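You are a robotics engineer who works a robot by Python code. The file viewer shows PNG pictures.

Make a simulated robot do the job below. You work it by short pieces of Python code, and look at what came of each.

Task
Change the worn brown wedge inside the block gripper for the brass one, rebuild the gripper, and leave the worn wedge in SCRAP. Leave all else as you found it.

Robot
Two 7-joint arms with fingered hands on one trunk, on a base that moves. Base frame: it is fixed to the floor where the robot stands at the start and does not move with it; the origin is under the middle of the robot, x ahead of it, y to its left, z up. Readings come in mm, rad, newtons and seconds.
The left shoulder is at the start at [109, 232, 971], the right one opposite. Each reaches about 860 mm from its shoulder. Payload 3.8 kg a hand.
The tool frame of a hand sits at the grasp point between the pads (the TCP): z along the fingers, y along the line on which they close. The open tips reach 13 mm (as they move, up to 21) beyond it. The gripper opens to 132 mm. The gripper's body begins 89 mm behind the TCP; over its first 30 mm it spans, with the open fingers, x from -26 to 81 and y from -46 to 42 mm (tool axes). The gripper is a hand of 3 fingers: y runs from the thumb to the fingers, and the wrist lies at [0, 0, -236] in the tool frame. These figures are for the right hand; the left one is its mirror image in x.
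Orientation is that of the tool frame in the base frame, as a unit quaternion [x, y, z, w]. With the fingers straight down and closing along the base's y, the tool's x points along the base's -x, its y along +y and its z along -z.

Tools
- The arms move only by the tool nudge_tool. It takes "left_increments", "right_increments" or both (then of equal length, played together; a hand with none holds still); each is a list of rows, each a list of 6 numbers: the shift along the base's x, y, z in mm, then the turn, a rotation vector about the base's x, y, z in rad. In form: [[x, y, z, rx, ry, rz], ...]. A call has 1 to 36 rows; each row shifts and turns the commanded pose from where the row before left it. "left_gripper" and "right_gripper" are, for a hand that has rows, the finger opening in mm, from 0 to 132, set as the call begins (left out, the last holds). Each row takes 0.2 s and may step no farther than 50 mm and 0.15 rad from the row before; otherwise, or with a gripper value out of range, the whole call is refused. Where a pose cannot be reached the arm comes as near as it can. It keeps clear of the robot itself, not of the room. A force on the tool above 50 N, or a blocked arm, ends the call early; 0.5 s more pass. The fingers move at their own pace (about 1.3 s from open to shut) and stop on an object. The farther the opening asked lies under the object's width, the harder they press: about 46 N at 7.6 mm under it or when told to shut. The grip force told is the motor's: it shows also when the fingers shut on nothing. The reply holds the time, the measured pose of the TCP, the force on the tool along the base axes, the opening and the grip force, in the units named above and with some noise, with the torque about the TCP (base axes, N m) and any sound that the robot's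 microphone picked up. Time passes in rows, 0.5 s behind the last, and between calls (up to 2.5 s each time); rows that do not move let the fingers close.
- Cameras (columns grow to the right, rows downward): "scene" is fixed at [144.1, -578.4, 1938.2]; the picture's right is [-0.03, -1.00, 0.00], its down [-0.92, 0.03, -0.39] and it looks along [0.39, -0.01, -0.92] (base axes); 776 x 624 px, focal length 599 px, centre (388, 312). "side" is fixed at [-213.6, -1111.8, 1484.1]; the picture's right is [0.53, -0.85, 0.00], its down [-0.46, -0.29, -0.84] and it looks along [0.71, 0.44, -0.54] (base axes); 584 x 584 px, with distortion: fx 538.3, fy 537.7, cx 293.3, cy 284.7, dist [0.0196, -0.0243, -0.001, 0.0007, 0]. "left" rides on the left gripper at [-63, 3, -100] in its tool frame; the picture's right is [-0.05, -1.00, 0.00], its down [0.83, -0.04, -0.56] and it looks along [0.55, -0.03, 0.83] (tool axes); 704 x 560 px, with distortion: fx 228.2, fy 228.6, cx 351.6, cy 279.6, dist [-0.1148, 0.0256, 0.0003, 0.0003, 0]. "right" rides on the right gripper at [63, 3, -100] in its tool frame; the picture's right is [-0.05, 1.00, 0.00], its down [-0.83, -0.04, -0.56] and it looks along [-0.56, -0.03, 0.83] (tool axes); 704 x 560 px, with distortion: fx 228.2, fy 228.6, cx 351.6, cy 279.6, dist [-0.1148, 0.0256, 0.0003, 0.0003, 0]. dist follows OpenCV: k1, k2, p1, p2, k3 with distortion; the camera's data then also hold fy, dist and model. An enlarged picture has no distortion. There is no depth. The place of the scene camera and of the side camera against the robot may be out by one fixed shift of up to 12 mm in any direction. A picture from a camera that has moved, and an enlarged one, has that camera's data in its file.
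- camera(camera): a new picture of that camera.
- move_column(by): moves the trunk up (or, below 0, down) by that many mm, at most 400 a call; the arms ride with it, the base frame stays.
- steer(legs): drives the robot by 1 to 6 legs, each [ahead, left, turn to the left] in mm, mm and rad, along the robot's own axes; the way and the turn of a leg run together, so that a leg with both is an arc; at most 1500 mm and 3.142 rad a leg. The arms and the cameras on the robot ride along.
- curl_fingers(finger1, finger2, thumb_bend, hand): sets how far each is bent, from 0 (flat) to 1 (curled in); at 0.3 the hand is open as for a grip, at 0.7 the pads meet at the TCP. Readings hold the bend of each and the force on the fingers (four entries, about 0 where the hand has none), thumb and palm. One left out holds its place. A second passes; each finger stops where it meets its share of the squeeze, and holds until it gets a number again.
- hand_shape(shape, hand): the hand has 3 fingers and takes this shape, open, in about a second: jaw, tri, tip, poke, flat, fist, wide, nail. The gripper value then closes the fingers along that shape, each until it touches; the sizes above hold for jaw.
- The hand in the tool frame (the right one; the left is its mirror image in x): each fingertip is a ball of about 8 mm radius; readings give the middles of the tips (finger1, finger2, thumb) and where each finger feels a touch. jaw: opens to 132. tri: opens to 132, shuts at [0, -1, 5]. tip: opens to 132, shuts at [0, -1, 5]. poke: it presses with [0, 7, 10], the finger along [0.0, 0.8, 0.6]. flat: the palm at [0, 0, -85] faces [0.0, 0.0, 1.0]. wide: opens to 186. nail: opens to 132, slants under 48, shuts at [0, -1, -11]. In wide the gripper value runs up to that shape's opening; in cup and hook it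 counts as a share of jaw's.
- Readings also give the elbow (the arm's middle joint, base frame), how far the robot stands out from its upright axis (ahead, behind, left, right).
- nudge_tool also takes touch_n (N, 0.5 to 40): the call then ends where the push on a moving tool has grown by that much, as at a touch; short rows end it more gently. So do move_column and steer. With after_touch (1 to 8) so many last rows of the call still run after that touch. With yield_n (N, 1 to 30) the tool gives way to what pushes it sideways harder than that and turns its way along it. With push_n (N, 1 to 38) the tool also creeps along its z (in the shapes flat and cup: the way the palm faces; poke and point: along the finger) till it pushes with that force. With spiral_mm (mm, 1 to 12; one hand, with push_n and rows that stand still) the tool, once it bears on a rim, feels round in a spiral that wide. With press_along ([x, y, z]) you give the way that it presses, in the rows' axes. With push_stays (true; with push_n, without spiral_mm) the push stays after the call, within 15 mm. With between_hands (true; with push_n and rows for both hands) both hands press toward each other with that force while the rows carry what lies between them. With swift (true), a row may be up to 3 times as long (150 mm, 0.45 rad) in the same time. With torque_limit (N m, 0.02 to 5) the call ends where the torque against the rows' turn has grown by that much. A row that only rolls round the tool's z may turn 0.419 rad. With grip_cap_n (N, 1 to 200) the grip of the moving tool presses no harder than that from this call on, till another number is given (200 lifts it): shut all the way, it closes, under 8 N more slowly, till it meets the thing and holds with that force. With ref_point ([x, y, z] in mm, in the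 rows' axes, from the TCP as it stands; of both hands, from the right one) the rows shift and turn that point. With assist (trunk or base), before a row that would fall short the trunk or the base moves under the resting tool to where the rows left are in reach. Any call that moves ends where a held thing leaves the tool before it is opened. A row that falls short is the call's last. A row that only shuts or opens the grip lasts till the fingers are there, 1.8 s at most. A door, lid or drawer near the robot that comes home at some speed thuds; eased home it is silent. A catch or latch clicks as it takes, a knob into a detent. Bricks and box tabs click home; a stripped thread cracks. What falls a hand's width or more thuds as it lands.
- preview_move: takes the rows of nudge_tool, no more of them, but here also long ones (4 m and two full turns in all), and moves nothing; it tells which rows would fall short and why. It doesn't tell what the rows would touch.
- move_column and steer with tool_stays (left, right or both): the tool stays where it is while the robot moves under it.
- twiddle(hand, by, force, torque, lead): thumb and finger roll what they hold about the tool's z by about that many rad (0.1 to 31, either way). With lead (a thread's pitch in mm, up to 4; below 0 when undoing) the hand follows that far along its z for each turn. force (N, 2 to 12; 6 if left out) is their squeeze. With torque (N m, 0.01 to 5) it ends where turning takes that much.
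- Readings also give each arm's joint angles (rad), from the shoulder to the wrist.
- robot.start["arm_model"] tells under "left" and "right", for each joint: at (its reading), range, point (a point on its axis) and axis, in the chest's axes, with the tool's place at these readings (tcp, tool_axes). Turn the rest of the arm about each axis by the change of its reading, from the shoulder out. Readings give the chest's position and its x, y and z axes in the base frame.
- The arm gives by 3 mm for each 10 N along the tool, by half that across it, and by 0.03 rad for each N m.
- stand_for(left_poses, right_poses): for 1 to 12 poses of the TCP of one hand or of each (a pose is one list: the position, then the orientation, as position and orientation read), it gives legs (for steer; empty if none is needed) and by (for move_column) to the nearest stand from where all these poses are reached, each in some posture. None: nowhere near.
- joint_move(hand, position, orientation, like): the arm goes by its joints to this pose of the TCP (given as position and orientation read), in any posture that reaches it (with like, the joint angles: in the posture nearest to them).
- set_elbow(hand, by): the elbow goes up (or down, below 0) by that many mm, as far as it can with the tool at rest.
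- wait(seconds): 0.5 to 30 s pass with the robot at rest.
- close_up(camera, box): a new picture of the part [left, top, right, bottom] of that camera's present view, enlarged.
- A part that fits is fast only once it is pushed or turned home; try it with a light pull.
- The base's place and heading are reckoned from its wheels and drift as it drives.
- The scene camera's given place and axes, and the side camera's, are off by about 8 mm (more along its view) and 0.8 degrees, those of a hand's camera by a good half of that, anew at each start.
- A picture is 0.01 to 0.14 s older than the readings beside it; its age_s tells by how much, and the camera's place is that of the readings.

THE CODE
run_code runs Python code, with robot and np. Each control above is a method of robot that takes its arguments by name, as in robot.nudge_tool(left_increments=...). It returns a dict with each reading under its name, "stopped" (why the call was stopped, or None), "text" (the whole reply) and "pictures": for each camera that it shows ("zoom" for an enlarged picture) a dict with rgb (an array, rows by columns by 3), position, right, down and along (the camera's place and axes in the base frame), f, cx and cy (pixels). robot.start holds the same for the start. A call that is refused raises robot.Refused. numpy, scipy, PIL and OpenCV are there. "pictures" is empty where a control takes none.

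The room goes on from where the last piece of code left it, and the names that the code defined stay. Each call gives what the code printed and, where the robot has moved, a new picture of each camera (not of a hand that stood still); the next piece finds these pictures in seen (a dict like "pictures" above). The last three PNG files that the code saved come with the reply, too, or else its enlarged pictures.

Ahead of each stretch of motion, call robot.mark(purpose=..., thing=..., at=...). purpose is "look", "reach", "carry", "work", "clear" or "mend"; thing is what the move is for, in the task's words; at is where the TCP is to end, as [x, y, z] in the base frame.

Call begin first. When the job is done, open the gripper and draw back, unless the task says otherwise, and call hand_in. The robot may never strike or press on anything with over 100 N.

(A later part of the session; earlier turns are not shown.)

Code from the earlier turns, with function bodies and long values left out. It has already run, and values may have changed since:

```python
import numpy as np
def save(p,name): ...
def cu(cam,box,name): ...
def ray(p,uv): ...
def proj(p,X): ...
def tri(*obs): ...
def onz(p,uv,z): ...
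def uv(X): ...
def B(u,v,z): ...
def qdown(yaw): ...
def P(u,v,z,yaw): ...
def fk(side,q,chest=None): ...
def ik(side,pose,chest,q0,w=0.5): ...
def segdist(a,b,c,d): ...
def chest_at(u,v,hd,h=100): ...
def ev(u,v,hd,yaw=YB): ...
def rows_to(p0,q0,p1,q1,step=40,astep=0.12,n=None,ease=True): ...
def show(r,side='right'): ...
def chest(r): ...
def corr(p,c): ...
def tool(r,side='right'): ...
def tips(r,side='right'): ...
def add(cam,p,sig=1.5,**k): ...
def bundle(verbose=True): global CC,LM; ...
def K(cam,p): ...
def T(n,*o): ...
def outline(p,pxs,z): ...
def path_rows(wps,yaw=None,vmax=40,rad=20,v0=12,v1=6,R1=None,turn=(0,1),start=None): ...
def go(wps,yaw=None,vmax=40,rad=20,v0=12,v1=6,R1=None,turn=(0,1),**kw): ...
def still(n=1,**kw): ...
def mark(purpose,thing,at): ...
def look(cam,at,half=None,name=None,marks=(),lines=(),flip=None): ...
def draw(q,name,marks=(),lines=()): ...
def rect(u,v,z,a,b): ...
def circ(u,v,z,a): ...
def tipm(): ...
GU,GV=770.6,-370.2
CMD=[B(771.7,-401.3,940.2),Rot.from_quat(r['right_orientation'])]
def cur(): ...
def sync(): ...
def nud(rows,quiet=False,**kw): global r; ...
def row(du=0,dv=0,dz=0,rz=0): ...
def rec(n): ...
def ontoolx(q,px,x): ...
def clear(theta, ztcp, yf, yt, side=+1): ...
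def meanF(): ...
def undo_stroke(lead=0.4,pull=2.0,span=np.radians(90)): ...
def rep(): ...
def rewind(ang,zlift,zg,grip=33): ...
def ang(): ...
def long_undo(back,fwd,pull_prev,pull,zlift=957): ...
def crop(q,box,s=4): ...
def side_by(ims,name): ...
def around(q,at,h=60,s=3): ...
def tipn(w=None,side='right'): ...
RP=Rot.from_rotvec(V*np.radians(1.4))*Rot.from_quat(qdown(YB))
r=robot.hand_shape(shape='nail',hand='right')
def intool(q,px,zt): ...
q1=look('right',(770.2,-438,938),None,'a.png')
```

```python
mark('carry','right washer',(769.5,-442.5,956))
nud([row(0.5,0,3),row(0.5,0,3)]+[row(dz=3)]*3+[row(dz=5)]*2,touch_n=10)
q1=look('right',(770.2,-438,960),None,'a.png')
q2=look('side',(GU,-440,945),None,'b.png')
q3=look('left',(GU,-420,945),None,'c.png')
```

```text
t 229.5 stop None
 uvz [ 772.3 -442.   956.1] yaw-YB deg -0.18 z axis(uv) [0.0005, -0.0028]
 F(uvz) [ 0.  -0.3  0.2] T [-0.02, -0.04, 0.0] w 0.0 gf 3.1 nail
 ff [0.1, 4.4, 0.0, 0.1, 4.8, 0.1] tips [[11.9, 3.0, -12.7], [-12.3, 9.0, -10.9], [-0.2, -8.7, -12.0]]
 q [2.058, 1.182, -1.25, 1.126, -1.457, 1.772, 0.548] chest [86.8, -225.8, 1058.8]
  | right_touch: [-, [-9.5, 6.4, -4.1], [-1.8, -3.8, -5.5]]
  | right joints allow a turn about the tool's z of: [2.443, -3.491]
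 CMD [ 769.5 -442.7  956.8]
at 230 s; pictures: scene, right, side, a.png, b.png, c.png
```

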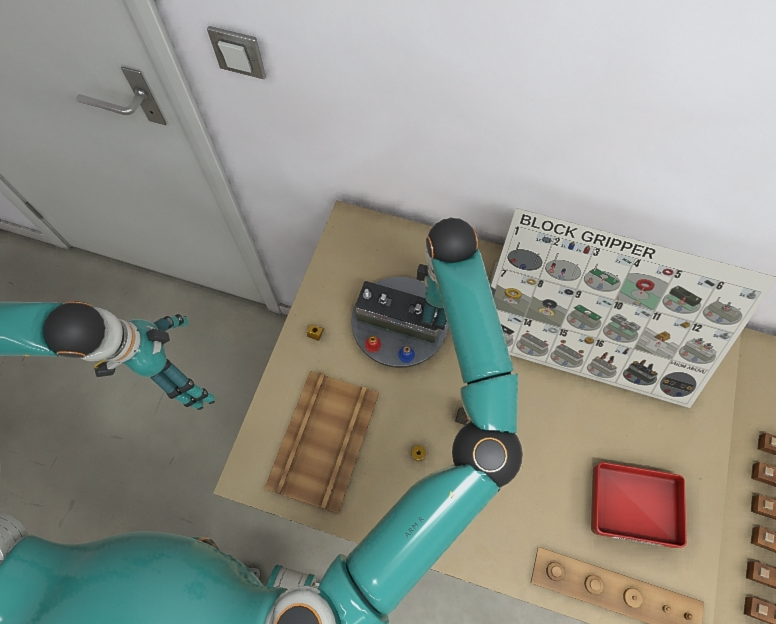

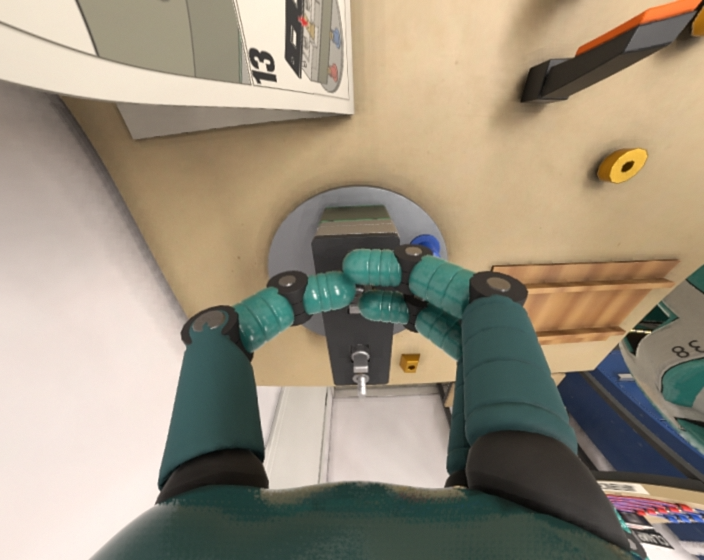

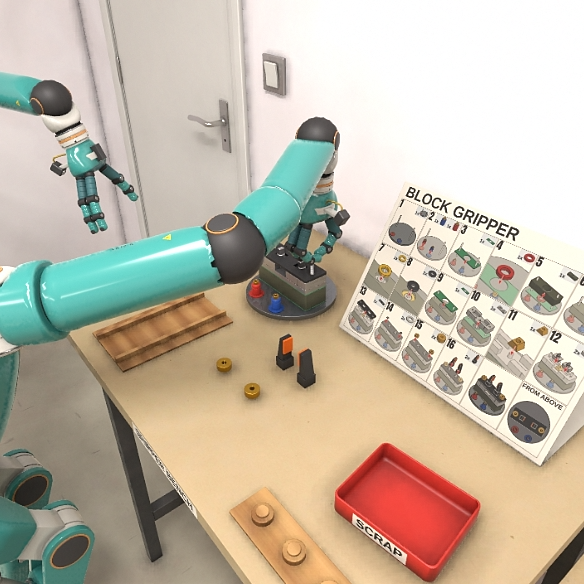

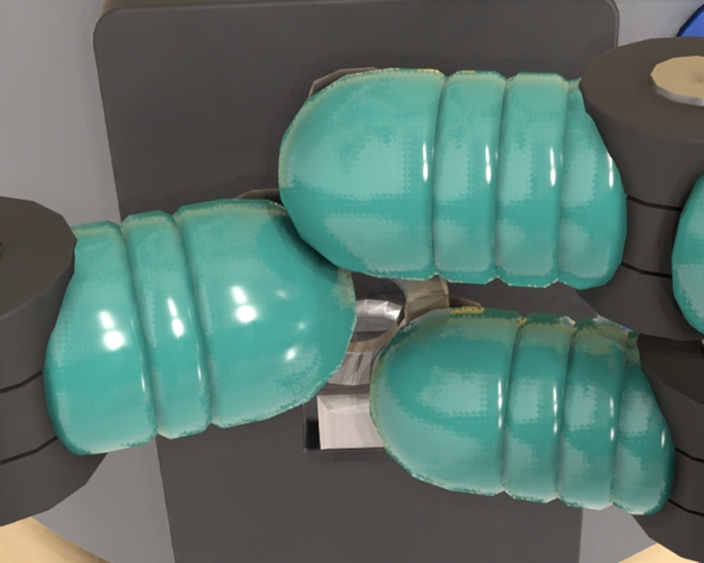

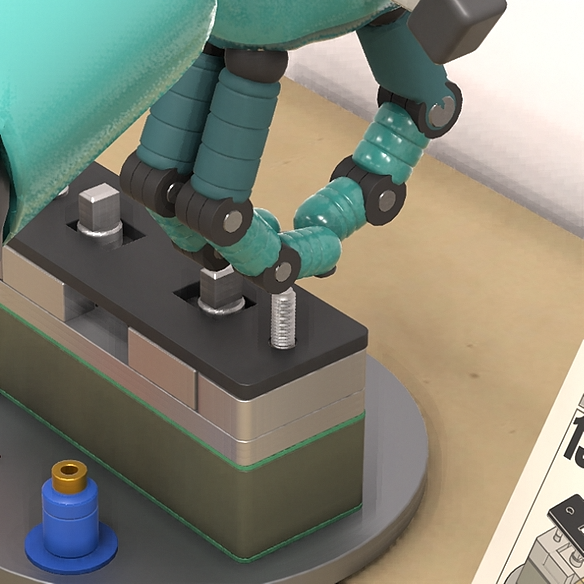

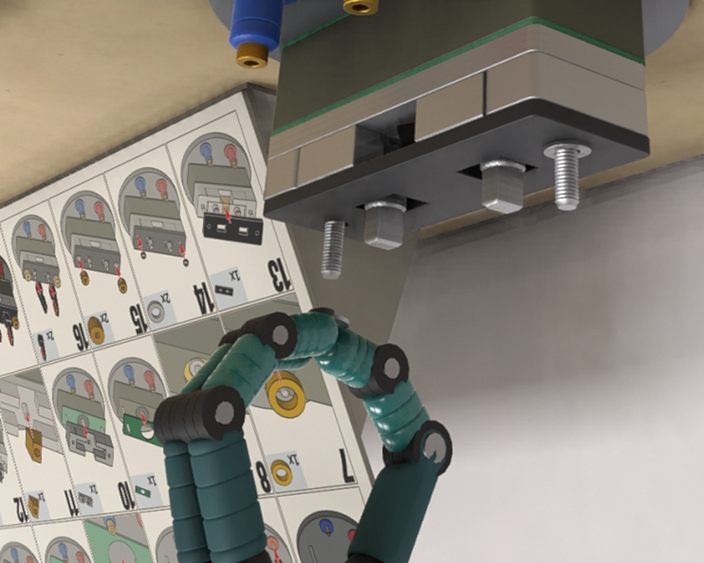

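```python
rec('wR_hand');WH=q1
mark('carry','right washer',(620,-484,837))
go([(769.5,-442.7,968),(620,-484,945),(620,-484,846)],rad=40,quiet=True);rep()
nud([row(dz=-2)]*8,touch_n=2)
q1=look('right',(620,-480,842),None,'a.png')
```

```text
231.9 [ 622.4 -484.9  846.2] cmd [ 620. -484.  846.] F [-0.   0.1  0.1] T [0.02, -0.03, 0.0] w 0.0 2.8 [] None
t 233.6 stop stopped in row 6 (right hand): the force on the tool changed by as much as was asked; the commanded pose now lies on the row's line, as far along as the tool got
 uvz [ 622.9 -484.   836.5] yaw-YB deg -0.18 z axis(uv) [0.0005, -0.0028]
 F(uvz) [-0.3 -0.1  0.9] T [-0.01, -0.03, 0.03] w 0.0 gf 2.9 nail
 ff [0.0, 5.3, 0.0, 0.1, 5.6, 0.0] tips [[11.9, 3.0, -12.7], [-12.3, 9.0, -10.9], [-0.2, -8.7, -12.0]]
 q [1.719, 1.639, -1.264, 1.943, -1.442, 1.414, 0.838] chest [85.7, -225.2, 1062.1]
  | right_touch: [-, [-9.8, 7.1, -4.9], [-2.7, -5.4, -5.8]]
  | right joints allow a turn about the tool's z of: [2.094, -3.84]
  | stopped in row 6 (right hand): the force on the tool changed by as much as was asked; the commanded pose now lies on the row's line, as far along as the tool got
 CMD [ 622.9 -484.   836.5]
at 234 s; pictures: scene, right, side, a.png
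```

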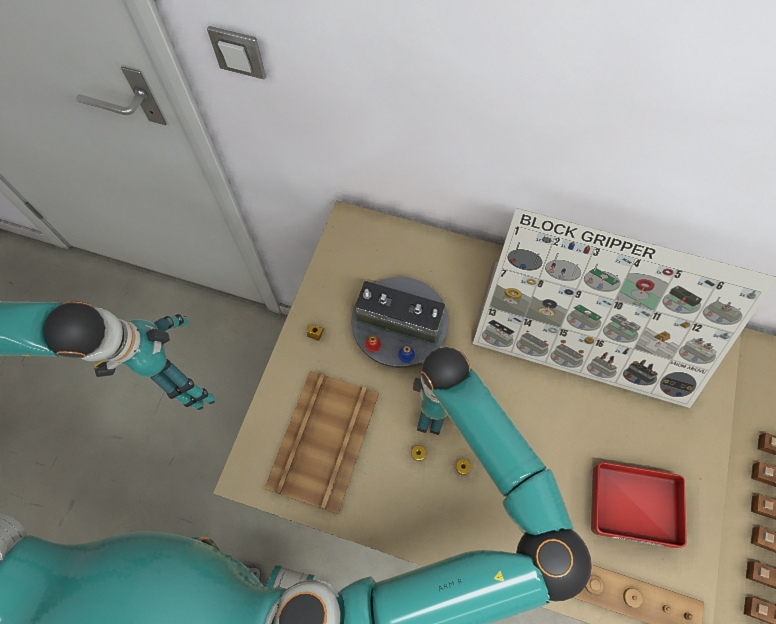

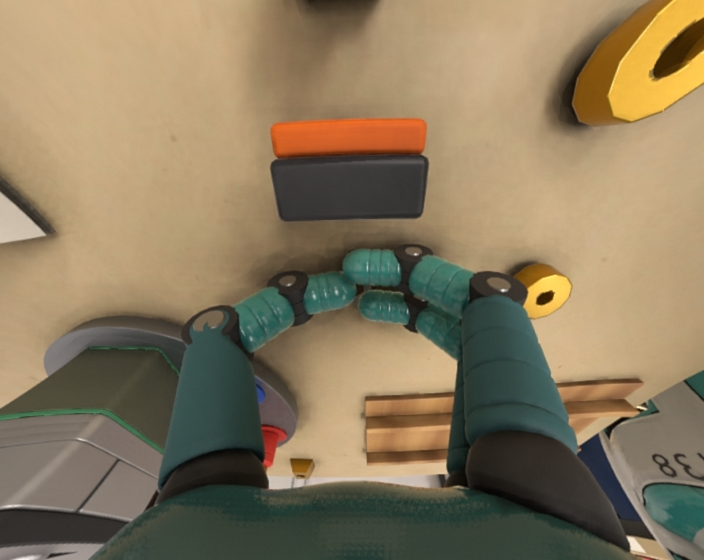

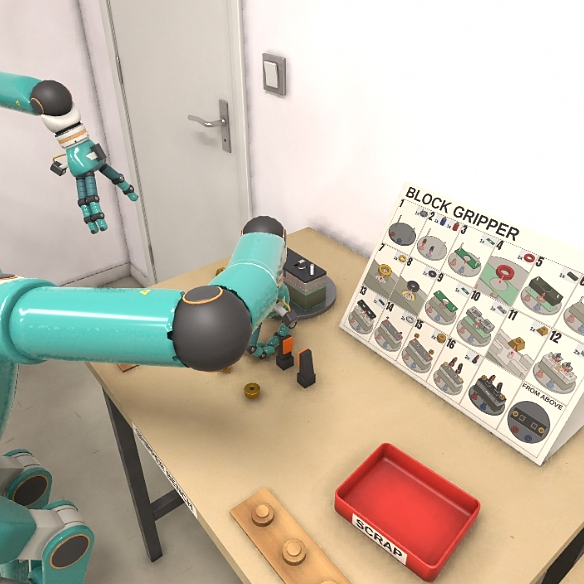

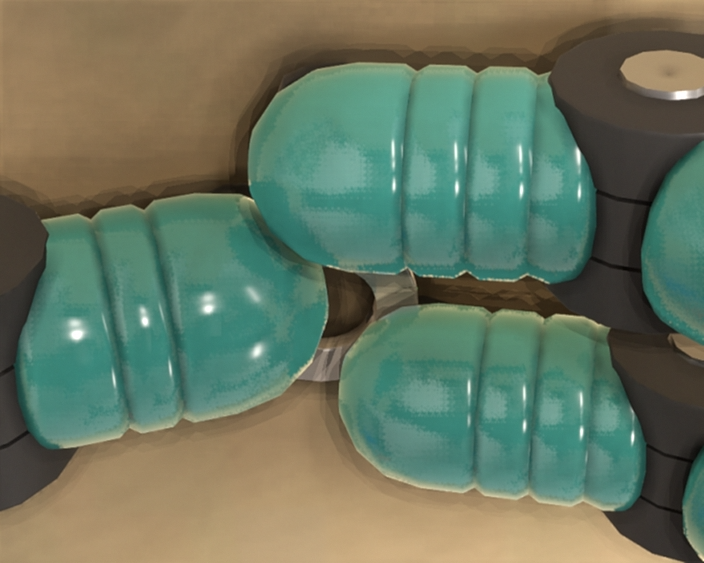

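```python
rec('wR_put')
mark('clear','right washer',tuple(uv(CMD[0])))
CMD[0]=B(620.5,-484,836.3)
nud([row(),row()],grip=24,quiet=True)
WRp=look('right',(620,-480,842),None,'a.png')
mark('reach','left washer',(770,-298,927))
go([(620.5,-484,945),(769.8,-298,975),(769.8,-298,927)],rad=30,v1=3,grip=21)
q1=look('right',(770.2,-304,930),None,'b.png',tipm())
q2=look('side',(GU,-304,935),None,'a2.png')
q3=look('left',(GU,-320,935),None,'c.png')
```

```text
t 238.0 stop None
 uvz [ 770.9 -297.4  927.6] yaw-YB deg -0.18 z axis(uv) [0.0005, -0.0028]
 F(uvz) [-0.9 -0.5 -0.1] T [0.0, 0.02, 0.01] w 21.2 gf 0.0 nail
 ff [0.0, 0.0, 0.0, 0.0, 0.0, 0.0] tips [[11.5, 17.4, -11.1], [-11.4, 18.0, -11.1], [-0.2, -19.7, -12.2]]
 q [2.093, 0.899, -1.232, 1.087, -1.496, 1.745, 0.789] chest [88.2, -225.4, 1051.6]
  | right joints allow a turn about the tool's z of: [2.269, -3.665]
 CMD [ 769.8 -298.   927. ]
at 238 s; pictures: scene, right, side, b.png, a2.png, c.png
```

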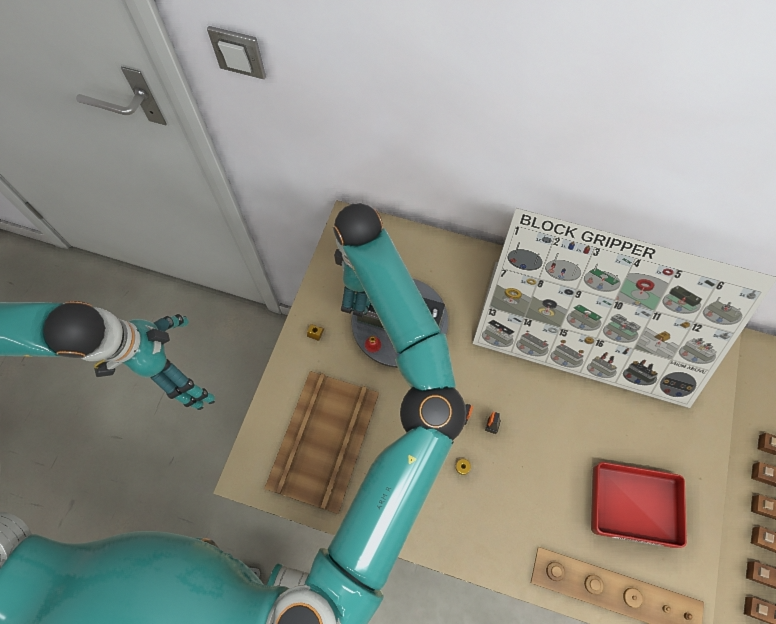

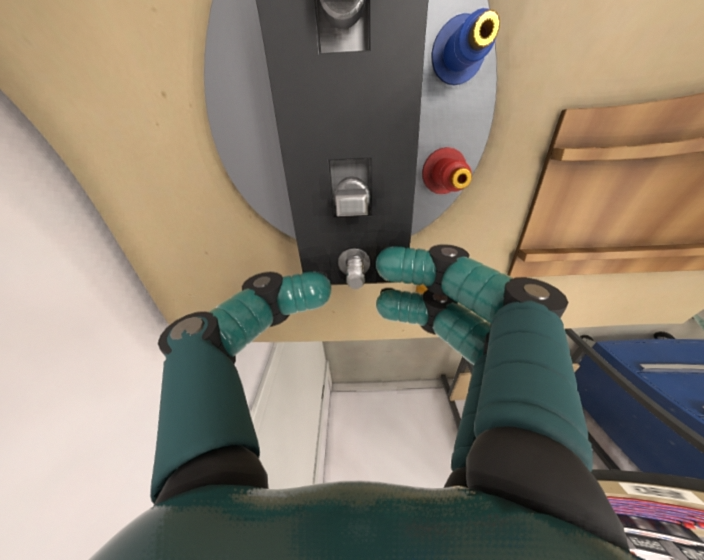

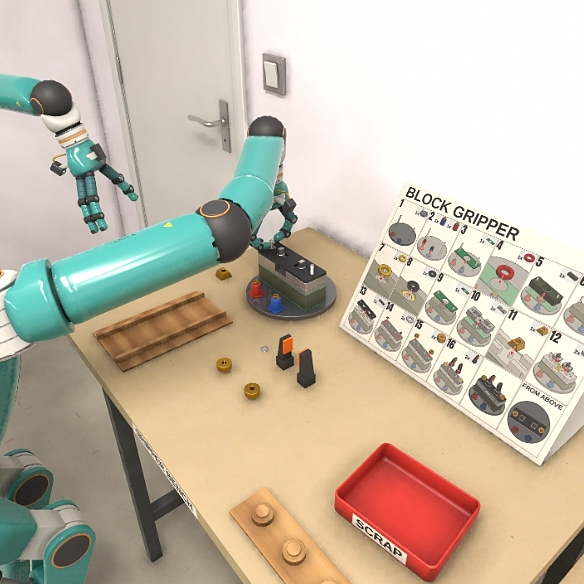

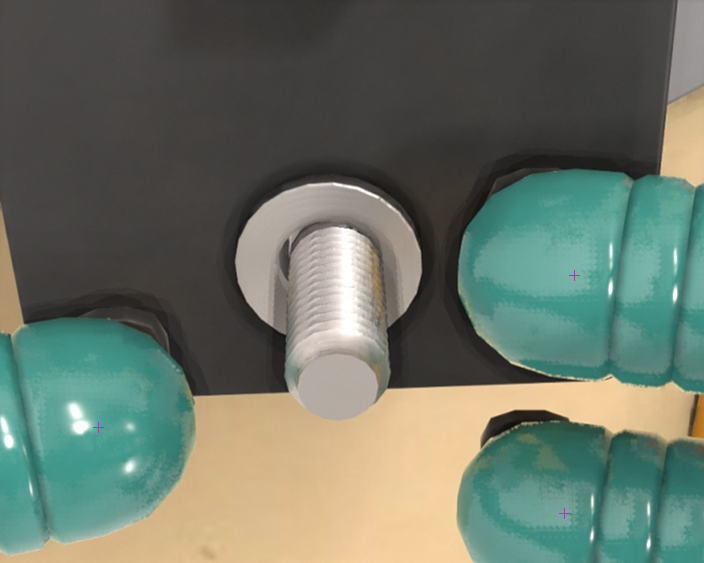

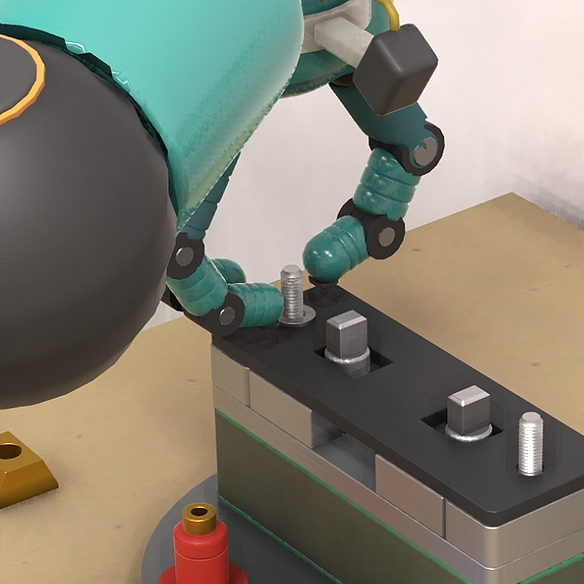

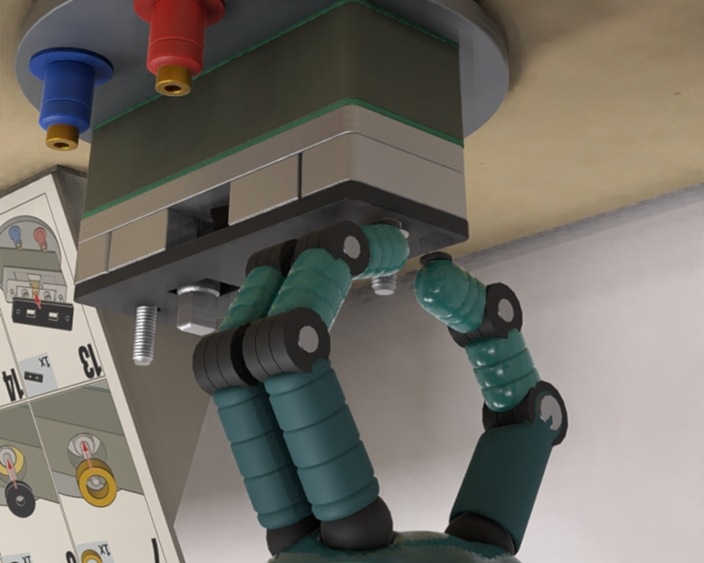

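```python
p,R=tool(r)
X,e=tri((q1,(338,385)),(q2,(291,268)),(q3,(385,292)));print(uv(X),e,R.T@(X-p))
zt=(R.T@(X-p))[2]
print('stud',intool(q1,(338,385),zt),'washer',intool(q1,(329,261),zt+18.7))
for z in (-19,-17,-15): print(z,intool(q1,(338,385),z),intool(q1,(329,261),z+18.7),np.linalg.norm(intool(q1,(235,263),z+18.7)-intool(q1,(423,259),z+18.7)))
```

```text
[ 770.9 -304.   945. ] [0.4, 0.6, 0.4] [  6.6  -0.1 -17.4]
stud [  6.7  -0.5 -17.4] washer [ 6.7 -1.1  1.3]
-19 [  7.7  -0.5 -19. ] [ 7.6 -1.  -0.3] 15.672131750363778
-17 [  6.4  -0.5 -17. ] [ 6.5 -1.1  1.7] 15.991531699836514
-15 [  5.   -0.5 -15. ] [ 5.4 -1.1  3.7] 16.31093164930925
at 238 s; pictures: none, as the robot has not moved
```

```python
mark('work','left washer',(769.8,-298.5,921))
nud([row(0,-0.5,-4.5)]+[row()]*6,push_n=3)
nud([row()]*7,push_n=3,grip=0,grip_cap_n=5)
q1=look('right',(770.2,-304,930),None,'a.png')
nud([row(dz=3)]*4,touch_n=10)
q1=look('right',(770.2,-304,938),None,'b.png')
q2=look('side',(GU,-304,935),None,'c.png')
```

```text
t 239.5 stop None
 uvz [ 771.6 -298.8  920.5] yaw-YB deg -0.18 z axis(uv) [0.0016, -0.0012]
 F(uvz) [0.3 0.4 3.9] T [-0.03, 0.04, -0.02] w 21.1 gf 0.1 nail
 ff [1.1, 0.2, 0.0, 0.0, 0.9, 0.0] tips [[12.2, 18.4, -11.3], [-11.4, 18.0, -11.1], [-0.4, -18.9, -11.9]]
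 q [2.08, 0.902, -1.234, 1.098, -1.501, 1.733, 0.792] chest [87.8, -225.3, 1051.6]
  | left_mean force: [-0.1, 0.11, 0.16]
  | right_mean force: [-0.1, -0.06, 2.77]
  | right_touch: [[10.5, 14.0, -2.8], -, [0.2, -14.3, -2.9]]
  | right joints allow a turn about the tool's z of: [2.094, -3.665]
 CMD [ 771.6 -298.8  920.5]
t 241.6 stop None
 uvz [ 771.6 -297.3  920.4] yaw-YB deg -0.18 z axis(uv) [0.0016, -0.0012]
 F(uvz) [2.6 0.6 2.4] T [0.0, 0.02, 0.0] w 1.3 gf 5.7 nail
 ff [0.0, 0.0, 0.0, 0.0, 1.9, 0.0] tips [[12.1, 12.3, -11.1], [-11.7, 3.4, -11.5], [-0.3, -8.9, -12.2]]
 q [2.08, 0.902, -1.234, 1.1, -1.501, 1.733, 0.792] chest [88.3, -225.4, 1051.6]
  | left_mean force: [0.08, 0.0, -0.14]
  | right_mean force: [2.04, -0.3, 3.42]
  | right_touch: [-, -, [4.8, -1.2, -9.7]]
  | right joints allow a turn about the tool's z of: [2.094, -3.665]
 CMD [ 771.6 -297.3  920.4]
t 242.8 stop None
 uvz [ 771.8 -299.   931.3] yaw-YB deg -0.18 z axis(uv) [0.0, 0.0]
 F(uvz) [ 2.3  0.4 -0.8] T [-0.02, 0.01, 0.04] w 0.0 gf 2.3 nail
 ff [2.1, 0.0, 0.1, 0.1, 3.9, 0.0] tips [[12.5, 11.1, -11.6], [-11.8, 2.4, -12.0], [-0.3, -8.9, -12.2]]
 q [2.098, 0.901, -1.23, 1.086, -1.496, 1.752, 0.785] chest [88.4, -225.4, 1051.6]
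  | right_touch: [[8.0, 6.4, -5.3], -, [4.3, -3.5, -3.7]]
  | right joints allow a turn about the tool's z of: [2.269, -3.665]
 CMD [ 771.6 -297.3  932.4]
at 243 s; pictures: scene, right, side, a.png, b.png, c.png
```

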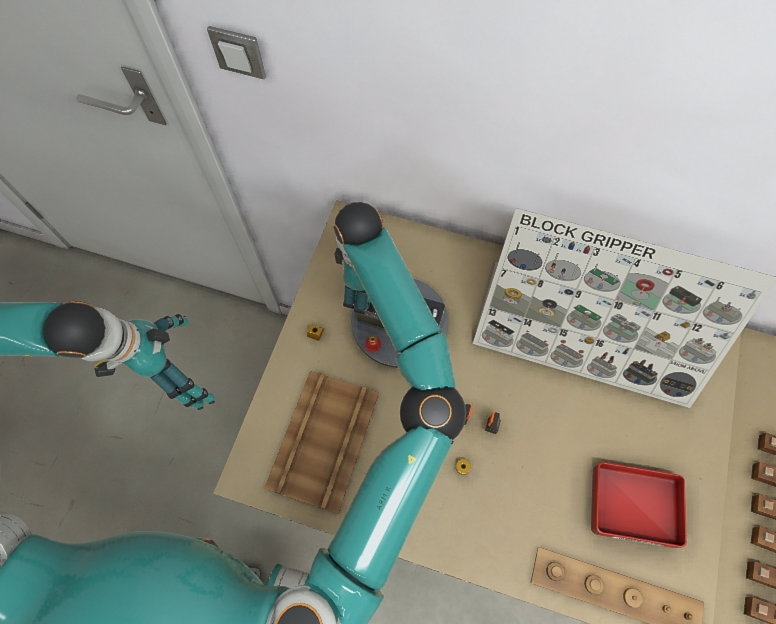

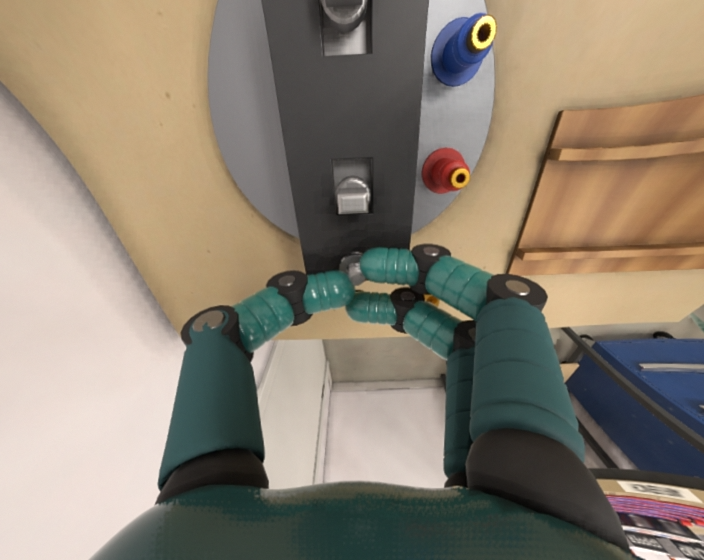

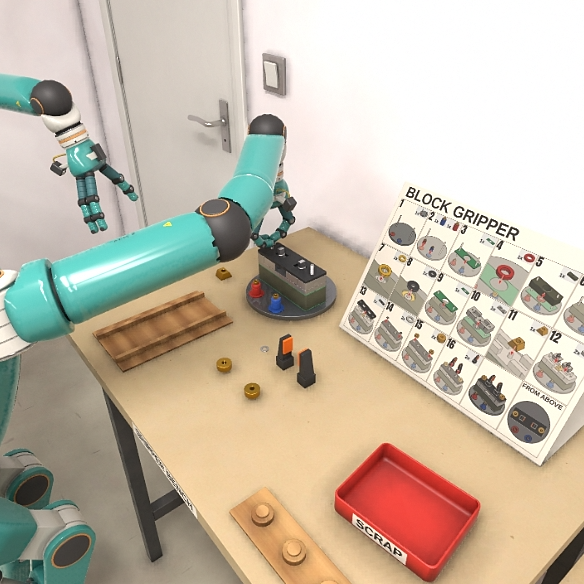

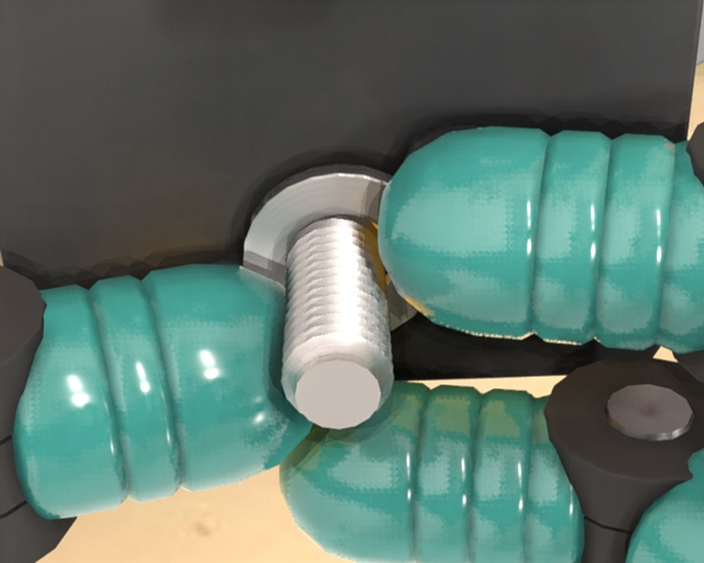

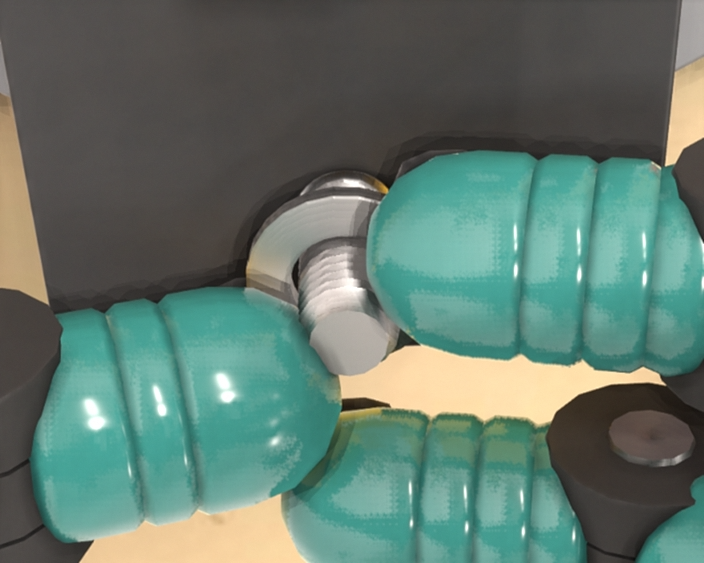

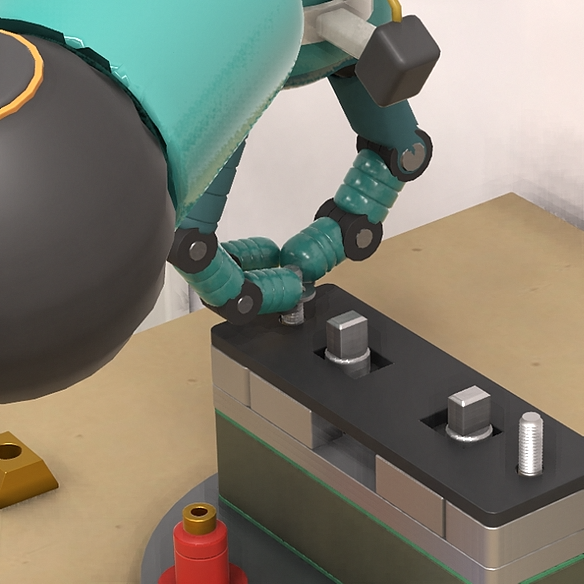

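```python
mark('carry','left washer',(771.6,-297.3,956))
nud([row(0.3,0,3)]*2+[row(dz=3)]*3+[row(dz=5)]*2,touch_n=10)
q1=look('right',(770.2,-304,960),None,'a.png');rec('wL_hand');WHL=q1
q2=look('side',(GU,-304,945),None,'b.png')
```

```text
t 244.6 stop None
 uvz [ 771.9 -299.4  957.6] yaw-YB deg -0.18 z axis(uv) [0.0016, -0.0012]
 F(uvz) [ 0.  -0.3 -0.3] T [0.01, -0.03, 0.0] w 0.0 gf 3.1 nail
 ff [1.8, 0.0, 0.1, 0.0, 2.8, 0.0] tips [[12.5, 11.1, -11.6], [-11.7, 3.2, -11.2], [-0.4, -8.7, -11.9]]
 q [2.143, 0.89, -1.223, 1.04, -1.487, 1.798, 0.766] chest [88.1, -225.4, 1051.6]
  | right_touch: [[9.8, 7.0, -4.9], -, [0.6, -4.5, -6.4]]
  | right joints allow a turn about the tool's z of: [2.269, -3.665]
 CMD [ 772.2 -297.3  957.4]
at 245 s; pictures: scene, right, side, a.png, b.png
```

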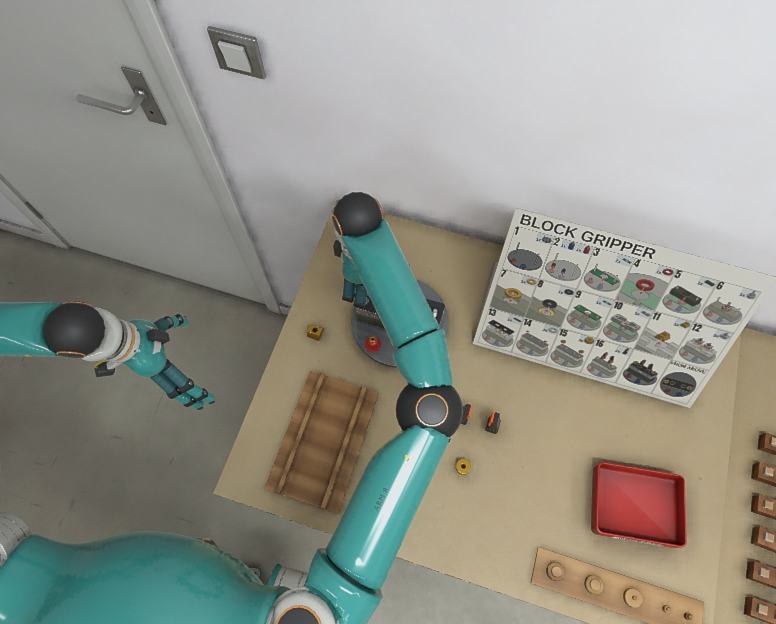

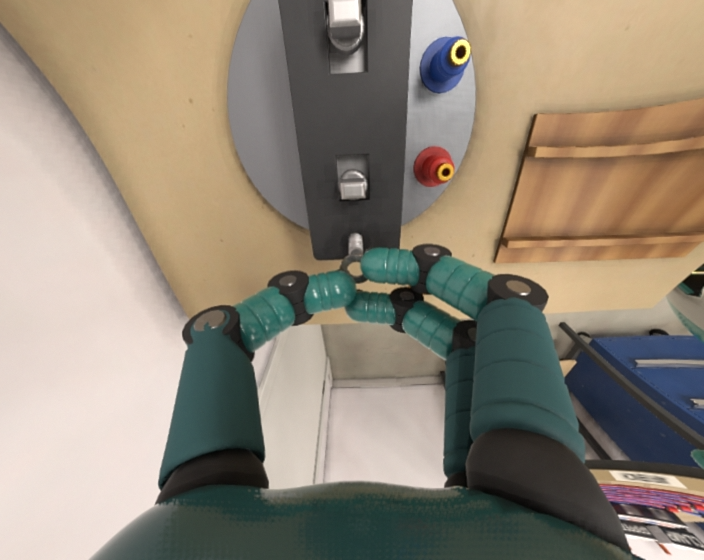

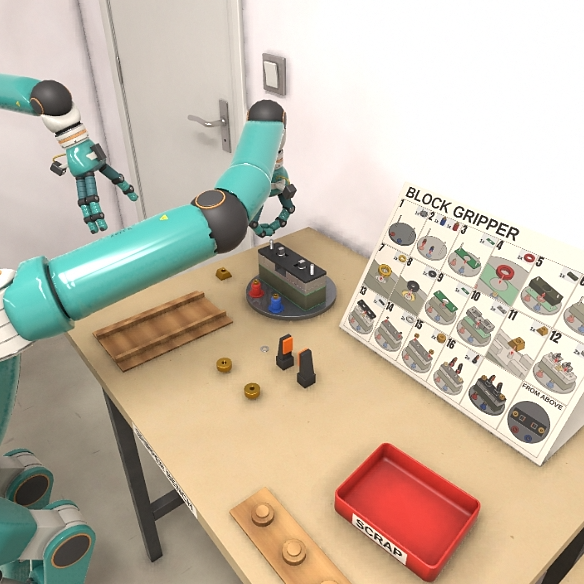

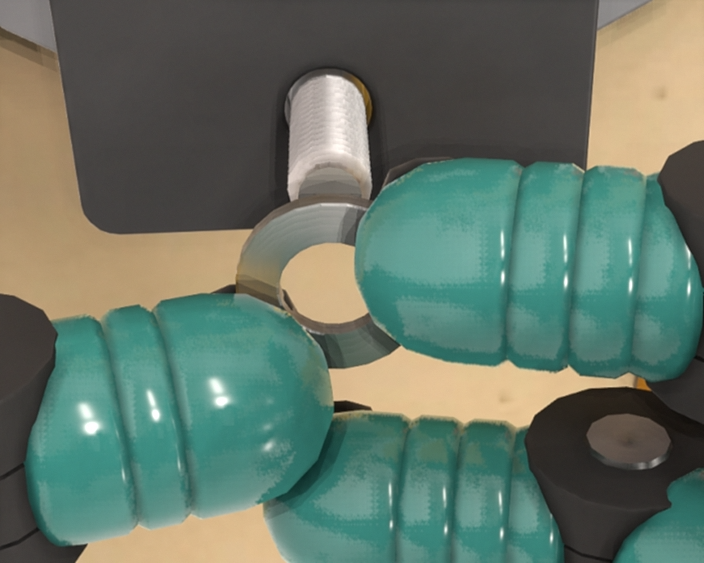

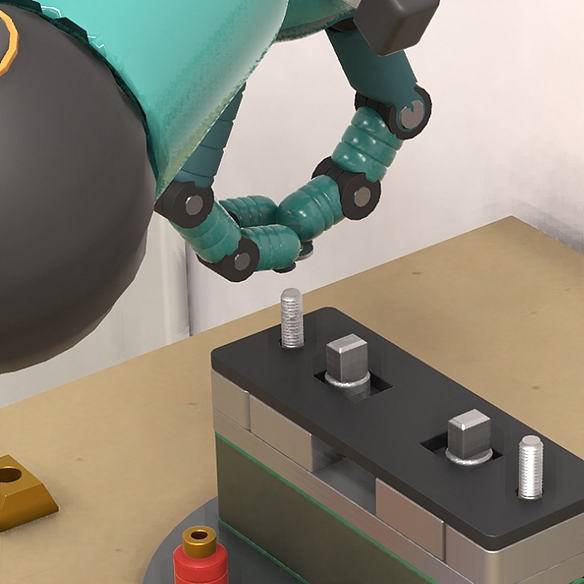

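```python
mark('carry','left washer',(603,-426,837))
go([(772,-297.5,972),(603,-426,945),(603,-426,845)],rad=40,quiet=True);rep()
nud([row(dz=-2)]*8,touch_n=2,quiet=True);rep();rec('wL_put')
if r['stopped']:
    mark('clear','left washer',tuple(uv(CMD[0])))
    CMD[0]=B(603,-426,uv(CMD[0])[2])
    nud([row(),row()],grip=24,quiet=True)
    WLp=look('right',(603,-432,842),None,'a.png')
    mark('reach','cover',(770.6,-370.2,965))
    go([(603,-426,950),(770.4,-370.2,975)],rad=40,quiet=True);rep()
    r=robot.hand_shape(shape='jaw',hand='right')
    go([(770.4,-370.2,924.5)],v1=3,R1=RP,grip=68)
    q2=look('side',(GU,GV,930),None,'b.png',tipn(),[rect(GU,GV,924.3,28,80),rect(GU,GV,919.3,28,80)])
    q3=look('left',(GU,GV,930),None,'c.png',tipn(),[rect(GU,GV,924.3,28,80),rect(GU,GV,919.3,28,80)])
    print(np.array(tipn()))
```

```text
247.2 [ 602.6 -428.   843.7] cmd [ 603. -426.  845.] F [0.9 0.8 0.4] T [-0.02, 0.01, -0.01] w 0.0 2.7 [] None
248.8 [ 601.8 -428.   835.9] cmd [ 601.8 -428.   835.9] F [ 1.2 -0.8  0. ] T [0.0, 0.04, 0.05] w 0.0 2.8 [] stopped in row 6 (right hand): the force on the tool changed by as much as was asked; the commanded pose now lies on the row's line, as far along as the tool got
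252.6 [ 768.9 -371.1  974.9] cmd [ 770.4 -370.2  975. ] F [0.8 0.1 0.1] T [0.05, -0.01, -0.01] w 24.4 0.1 [] None
t 254.8 stop None
 uvz [ 769.5 -370.7  924.1] yaw-YB deg -0.27 z axis(uv) [-0.0244, 0.0002]
 F(uvz) [-0.1  0.5  0.7] T [0.0, -0.05, 0.0] w 74.2 gf 0.0 jaw
 ff [0.1, 0.0, 0.1, 0.1, 0.1, 0.1] tips [[12.2, 43.2, 5.1], [-11.9, 43.1, 5.0], [0.5, -45.4, 5.2]]
 q [2.023, 1.04, -1.18, 1.129, -1.504, 1.78, 0.681] chest [87.5, -226.6, 1052.0]
  | right joints allow a turn about the tool's z of: [2.269, -3.665]
 CMD [ 770.4 -370.2  924.5]
[[ 724.  -382.5  920.2]
 [ 724.1 -358.5  920.2]
 [ 814.8 -371.   918.8]]
at 255 s; pictures: scene, right, side, a.png, b.png, c.png
```

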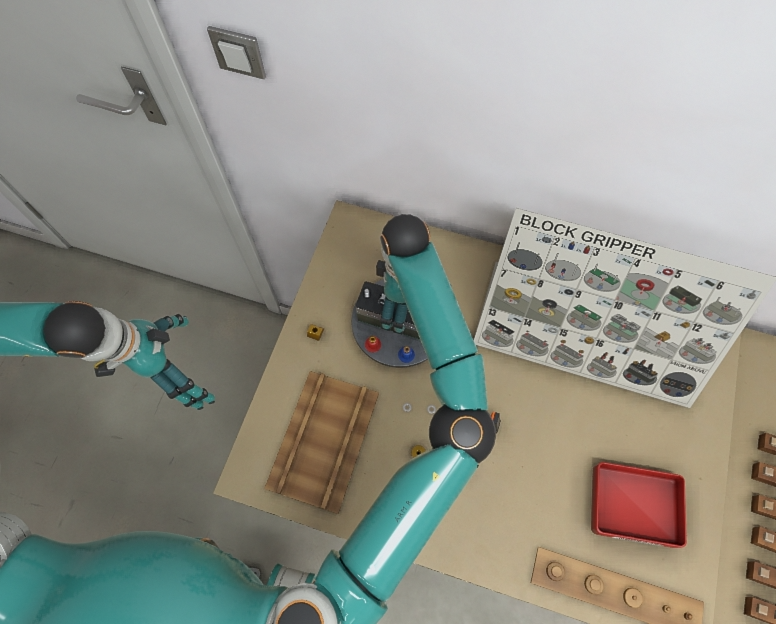

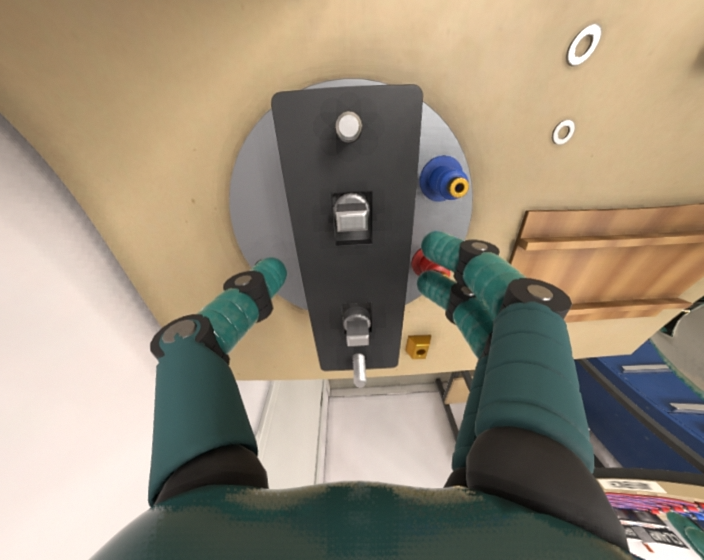

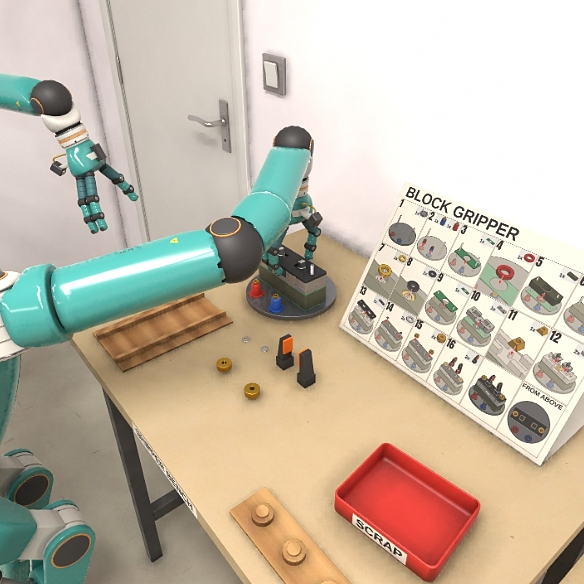

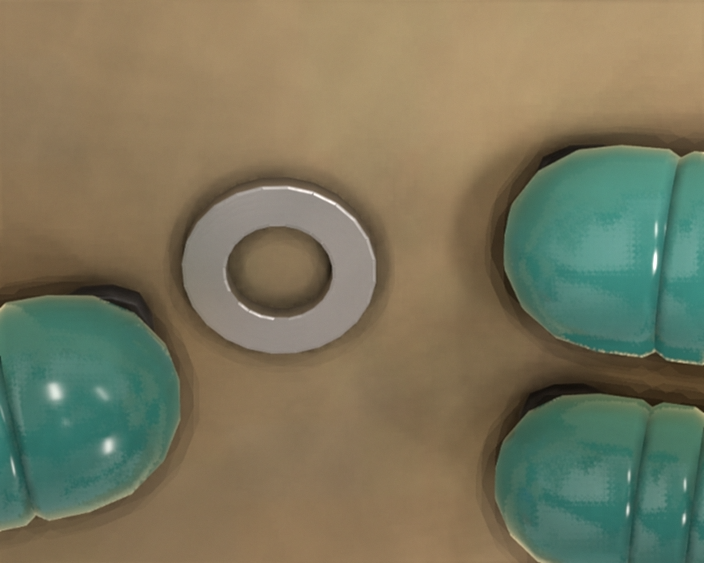

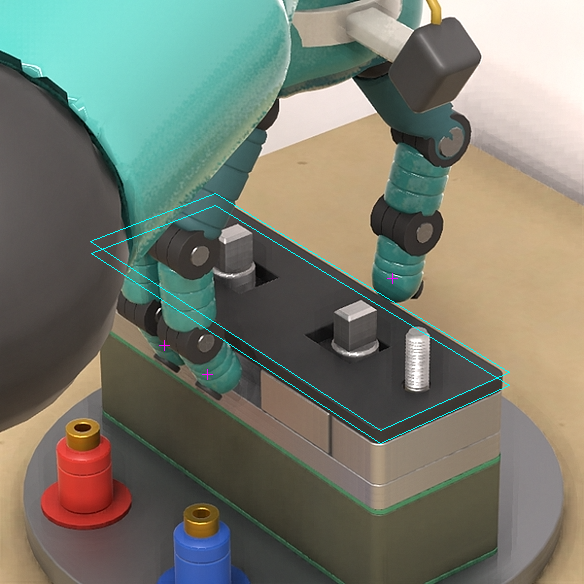

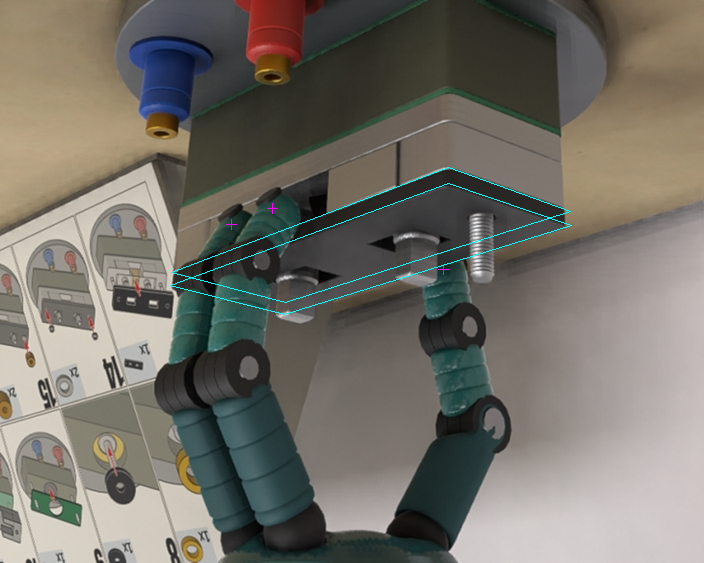

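```python
mark('work','cover',(770.8,-370.2,928))
nud([row(0.6,0.3,0)]+[row()]*4,grip=45,grip_cap_n=9)
COV0=look('right',(GU,GV-22,924),200,'a.png');rec('cov_grasp')
nud([row(dz=1.4)]*3+[row()]*2,touch_n=6)
q2=look('side',(GU,GV,930),None,'b.png')
q3=look('left',(GU,GV,930),None,'c.png')
```

```text
t 257.2 stop None
 uvz [ 770.9 -370.4  934.2] yaw-YB deg -0.17 z axis(uv) [-0.0181, 0.0056]
 F(uvz) [-0.2 -2.1 22. ] T [-0.01, -0.02, -0.04] w 44.8 gf 1.0 jaw
 ff [0.1, 0.1, 0.0, 0.1, 0.0, 0.1] tips [[12.6, 29.9, 5.5], [-12.0, 29.7, 4.3], [0.2, -30.2, 2.4]]
 q [2.039, 1.037, -1.175, 1.117, -1.504, 1.791, 0.675] chest [87.5, -225.0, 1052.2]
  | left_mean force: [0.06, 0.13, -0.1]
  | right_mean force: [-1.17, -0.48, 16.8]
  | right joints allow a turn about the tool's z of: [2.269, -3.665]
 CMD [ 771.  -369.9  924.5]
t 258.3 stop stopped in row 3 (right hand): the force on the tool changed by as much as was asked; the commanded pose now lies on the row's line, as far along as the tool got
 uvz [ 771.1 -371.5  936.9] yaw-YB deg -0.17 z axis(uv) [-0.0181, 0.0056]
 F(uvz) [-1.6 -0.3  7. ] T [-0.02, 0.04, -0.05] w 40.1 gf 2.8 jaw
 ff [0.0, 0.0, 0.1, 0.1, 0.0, 0.0] tips [[11.9, 27.9, 5.1], [-11.9, 27.8, 4.8], [0.0, -28.0, 3.9]]
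 q [2.042, 1.038, -1.175, 1.117, -1.503, 1.794, 0.675] chest [88.0, -225.2, 1052.1]
  | right joints allow a turn about the tool's z of: [2.269, -3.665]
  | stopped in row 3 (right hand): the force on the tool changed by as much as was asked; the commanded pose now lies on the row's line, as far along as the tool got
 CMD [ 771.1 -371.5  936.9]
at 258 s; pictures: scene, right, side, a.png, b.png, c.png
```

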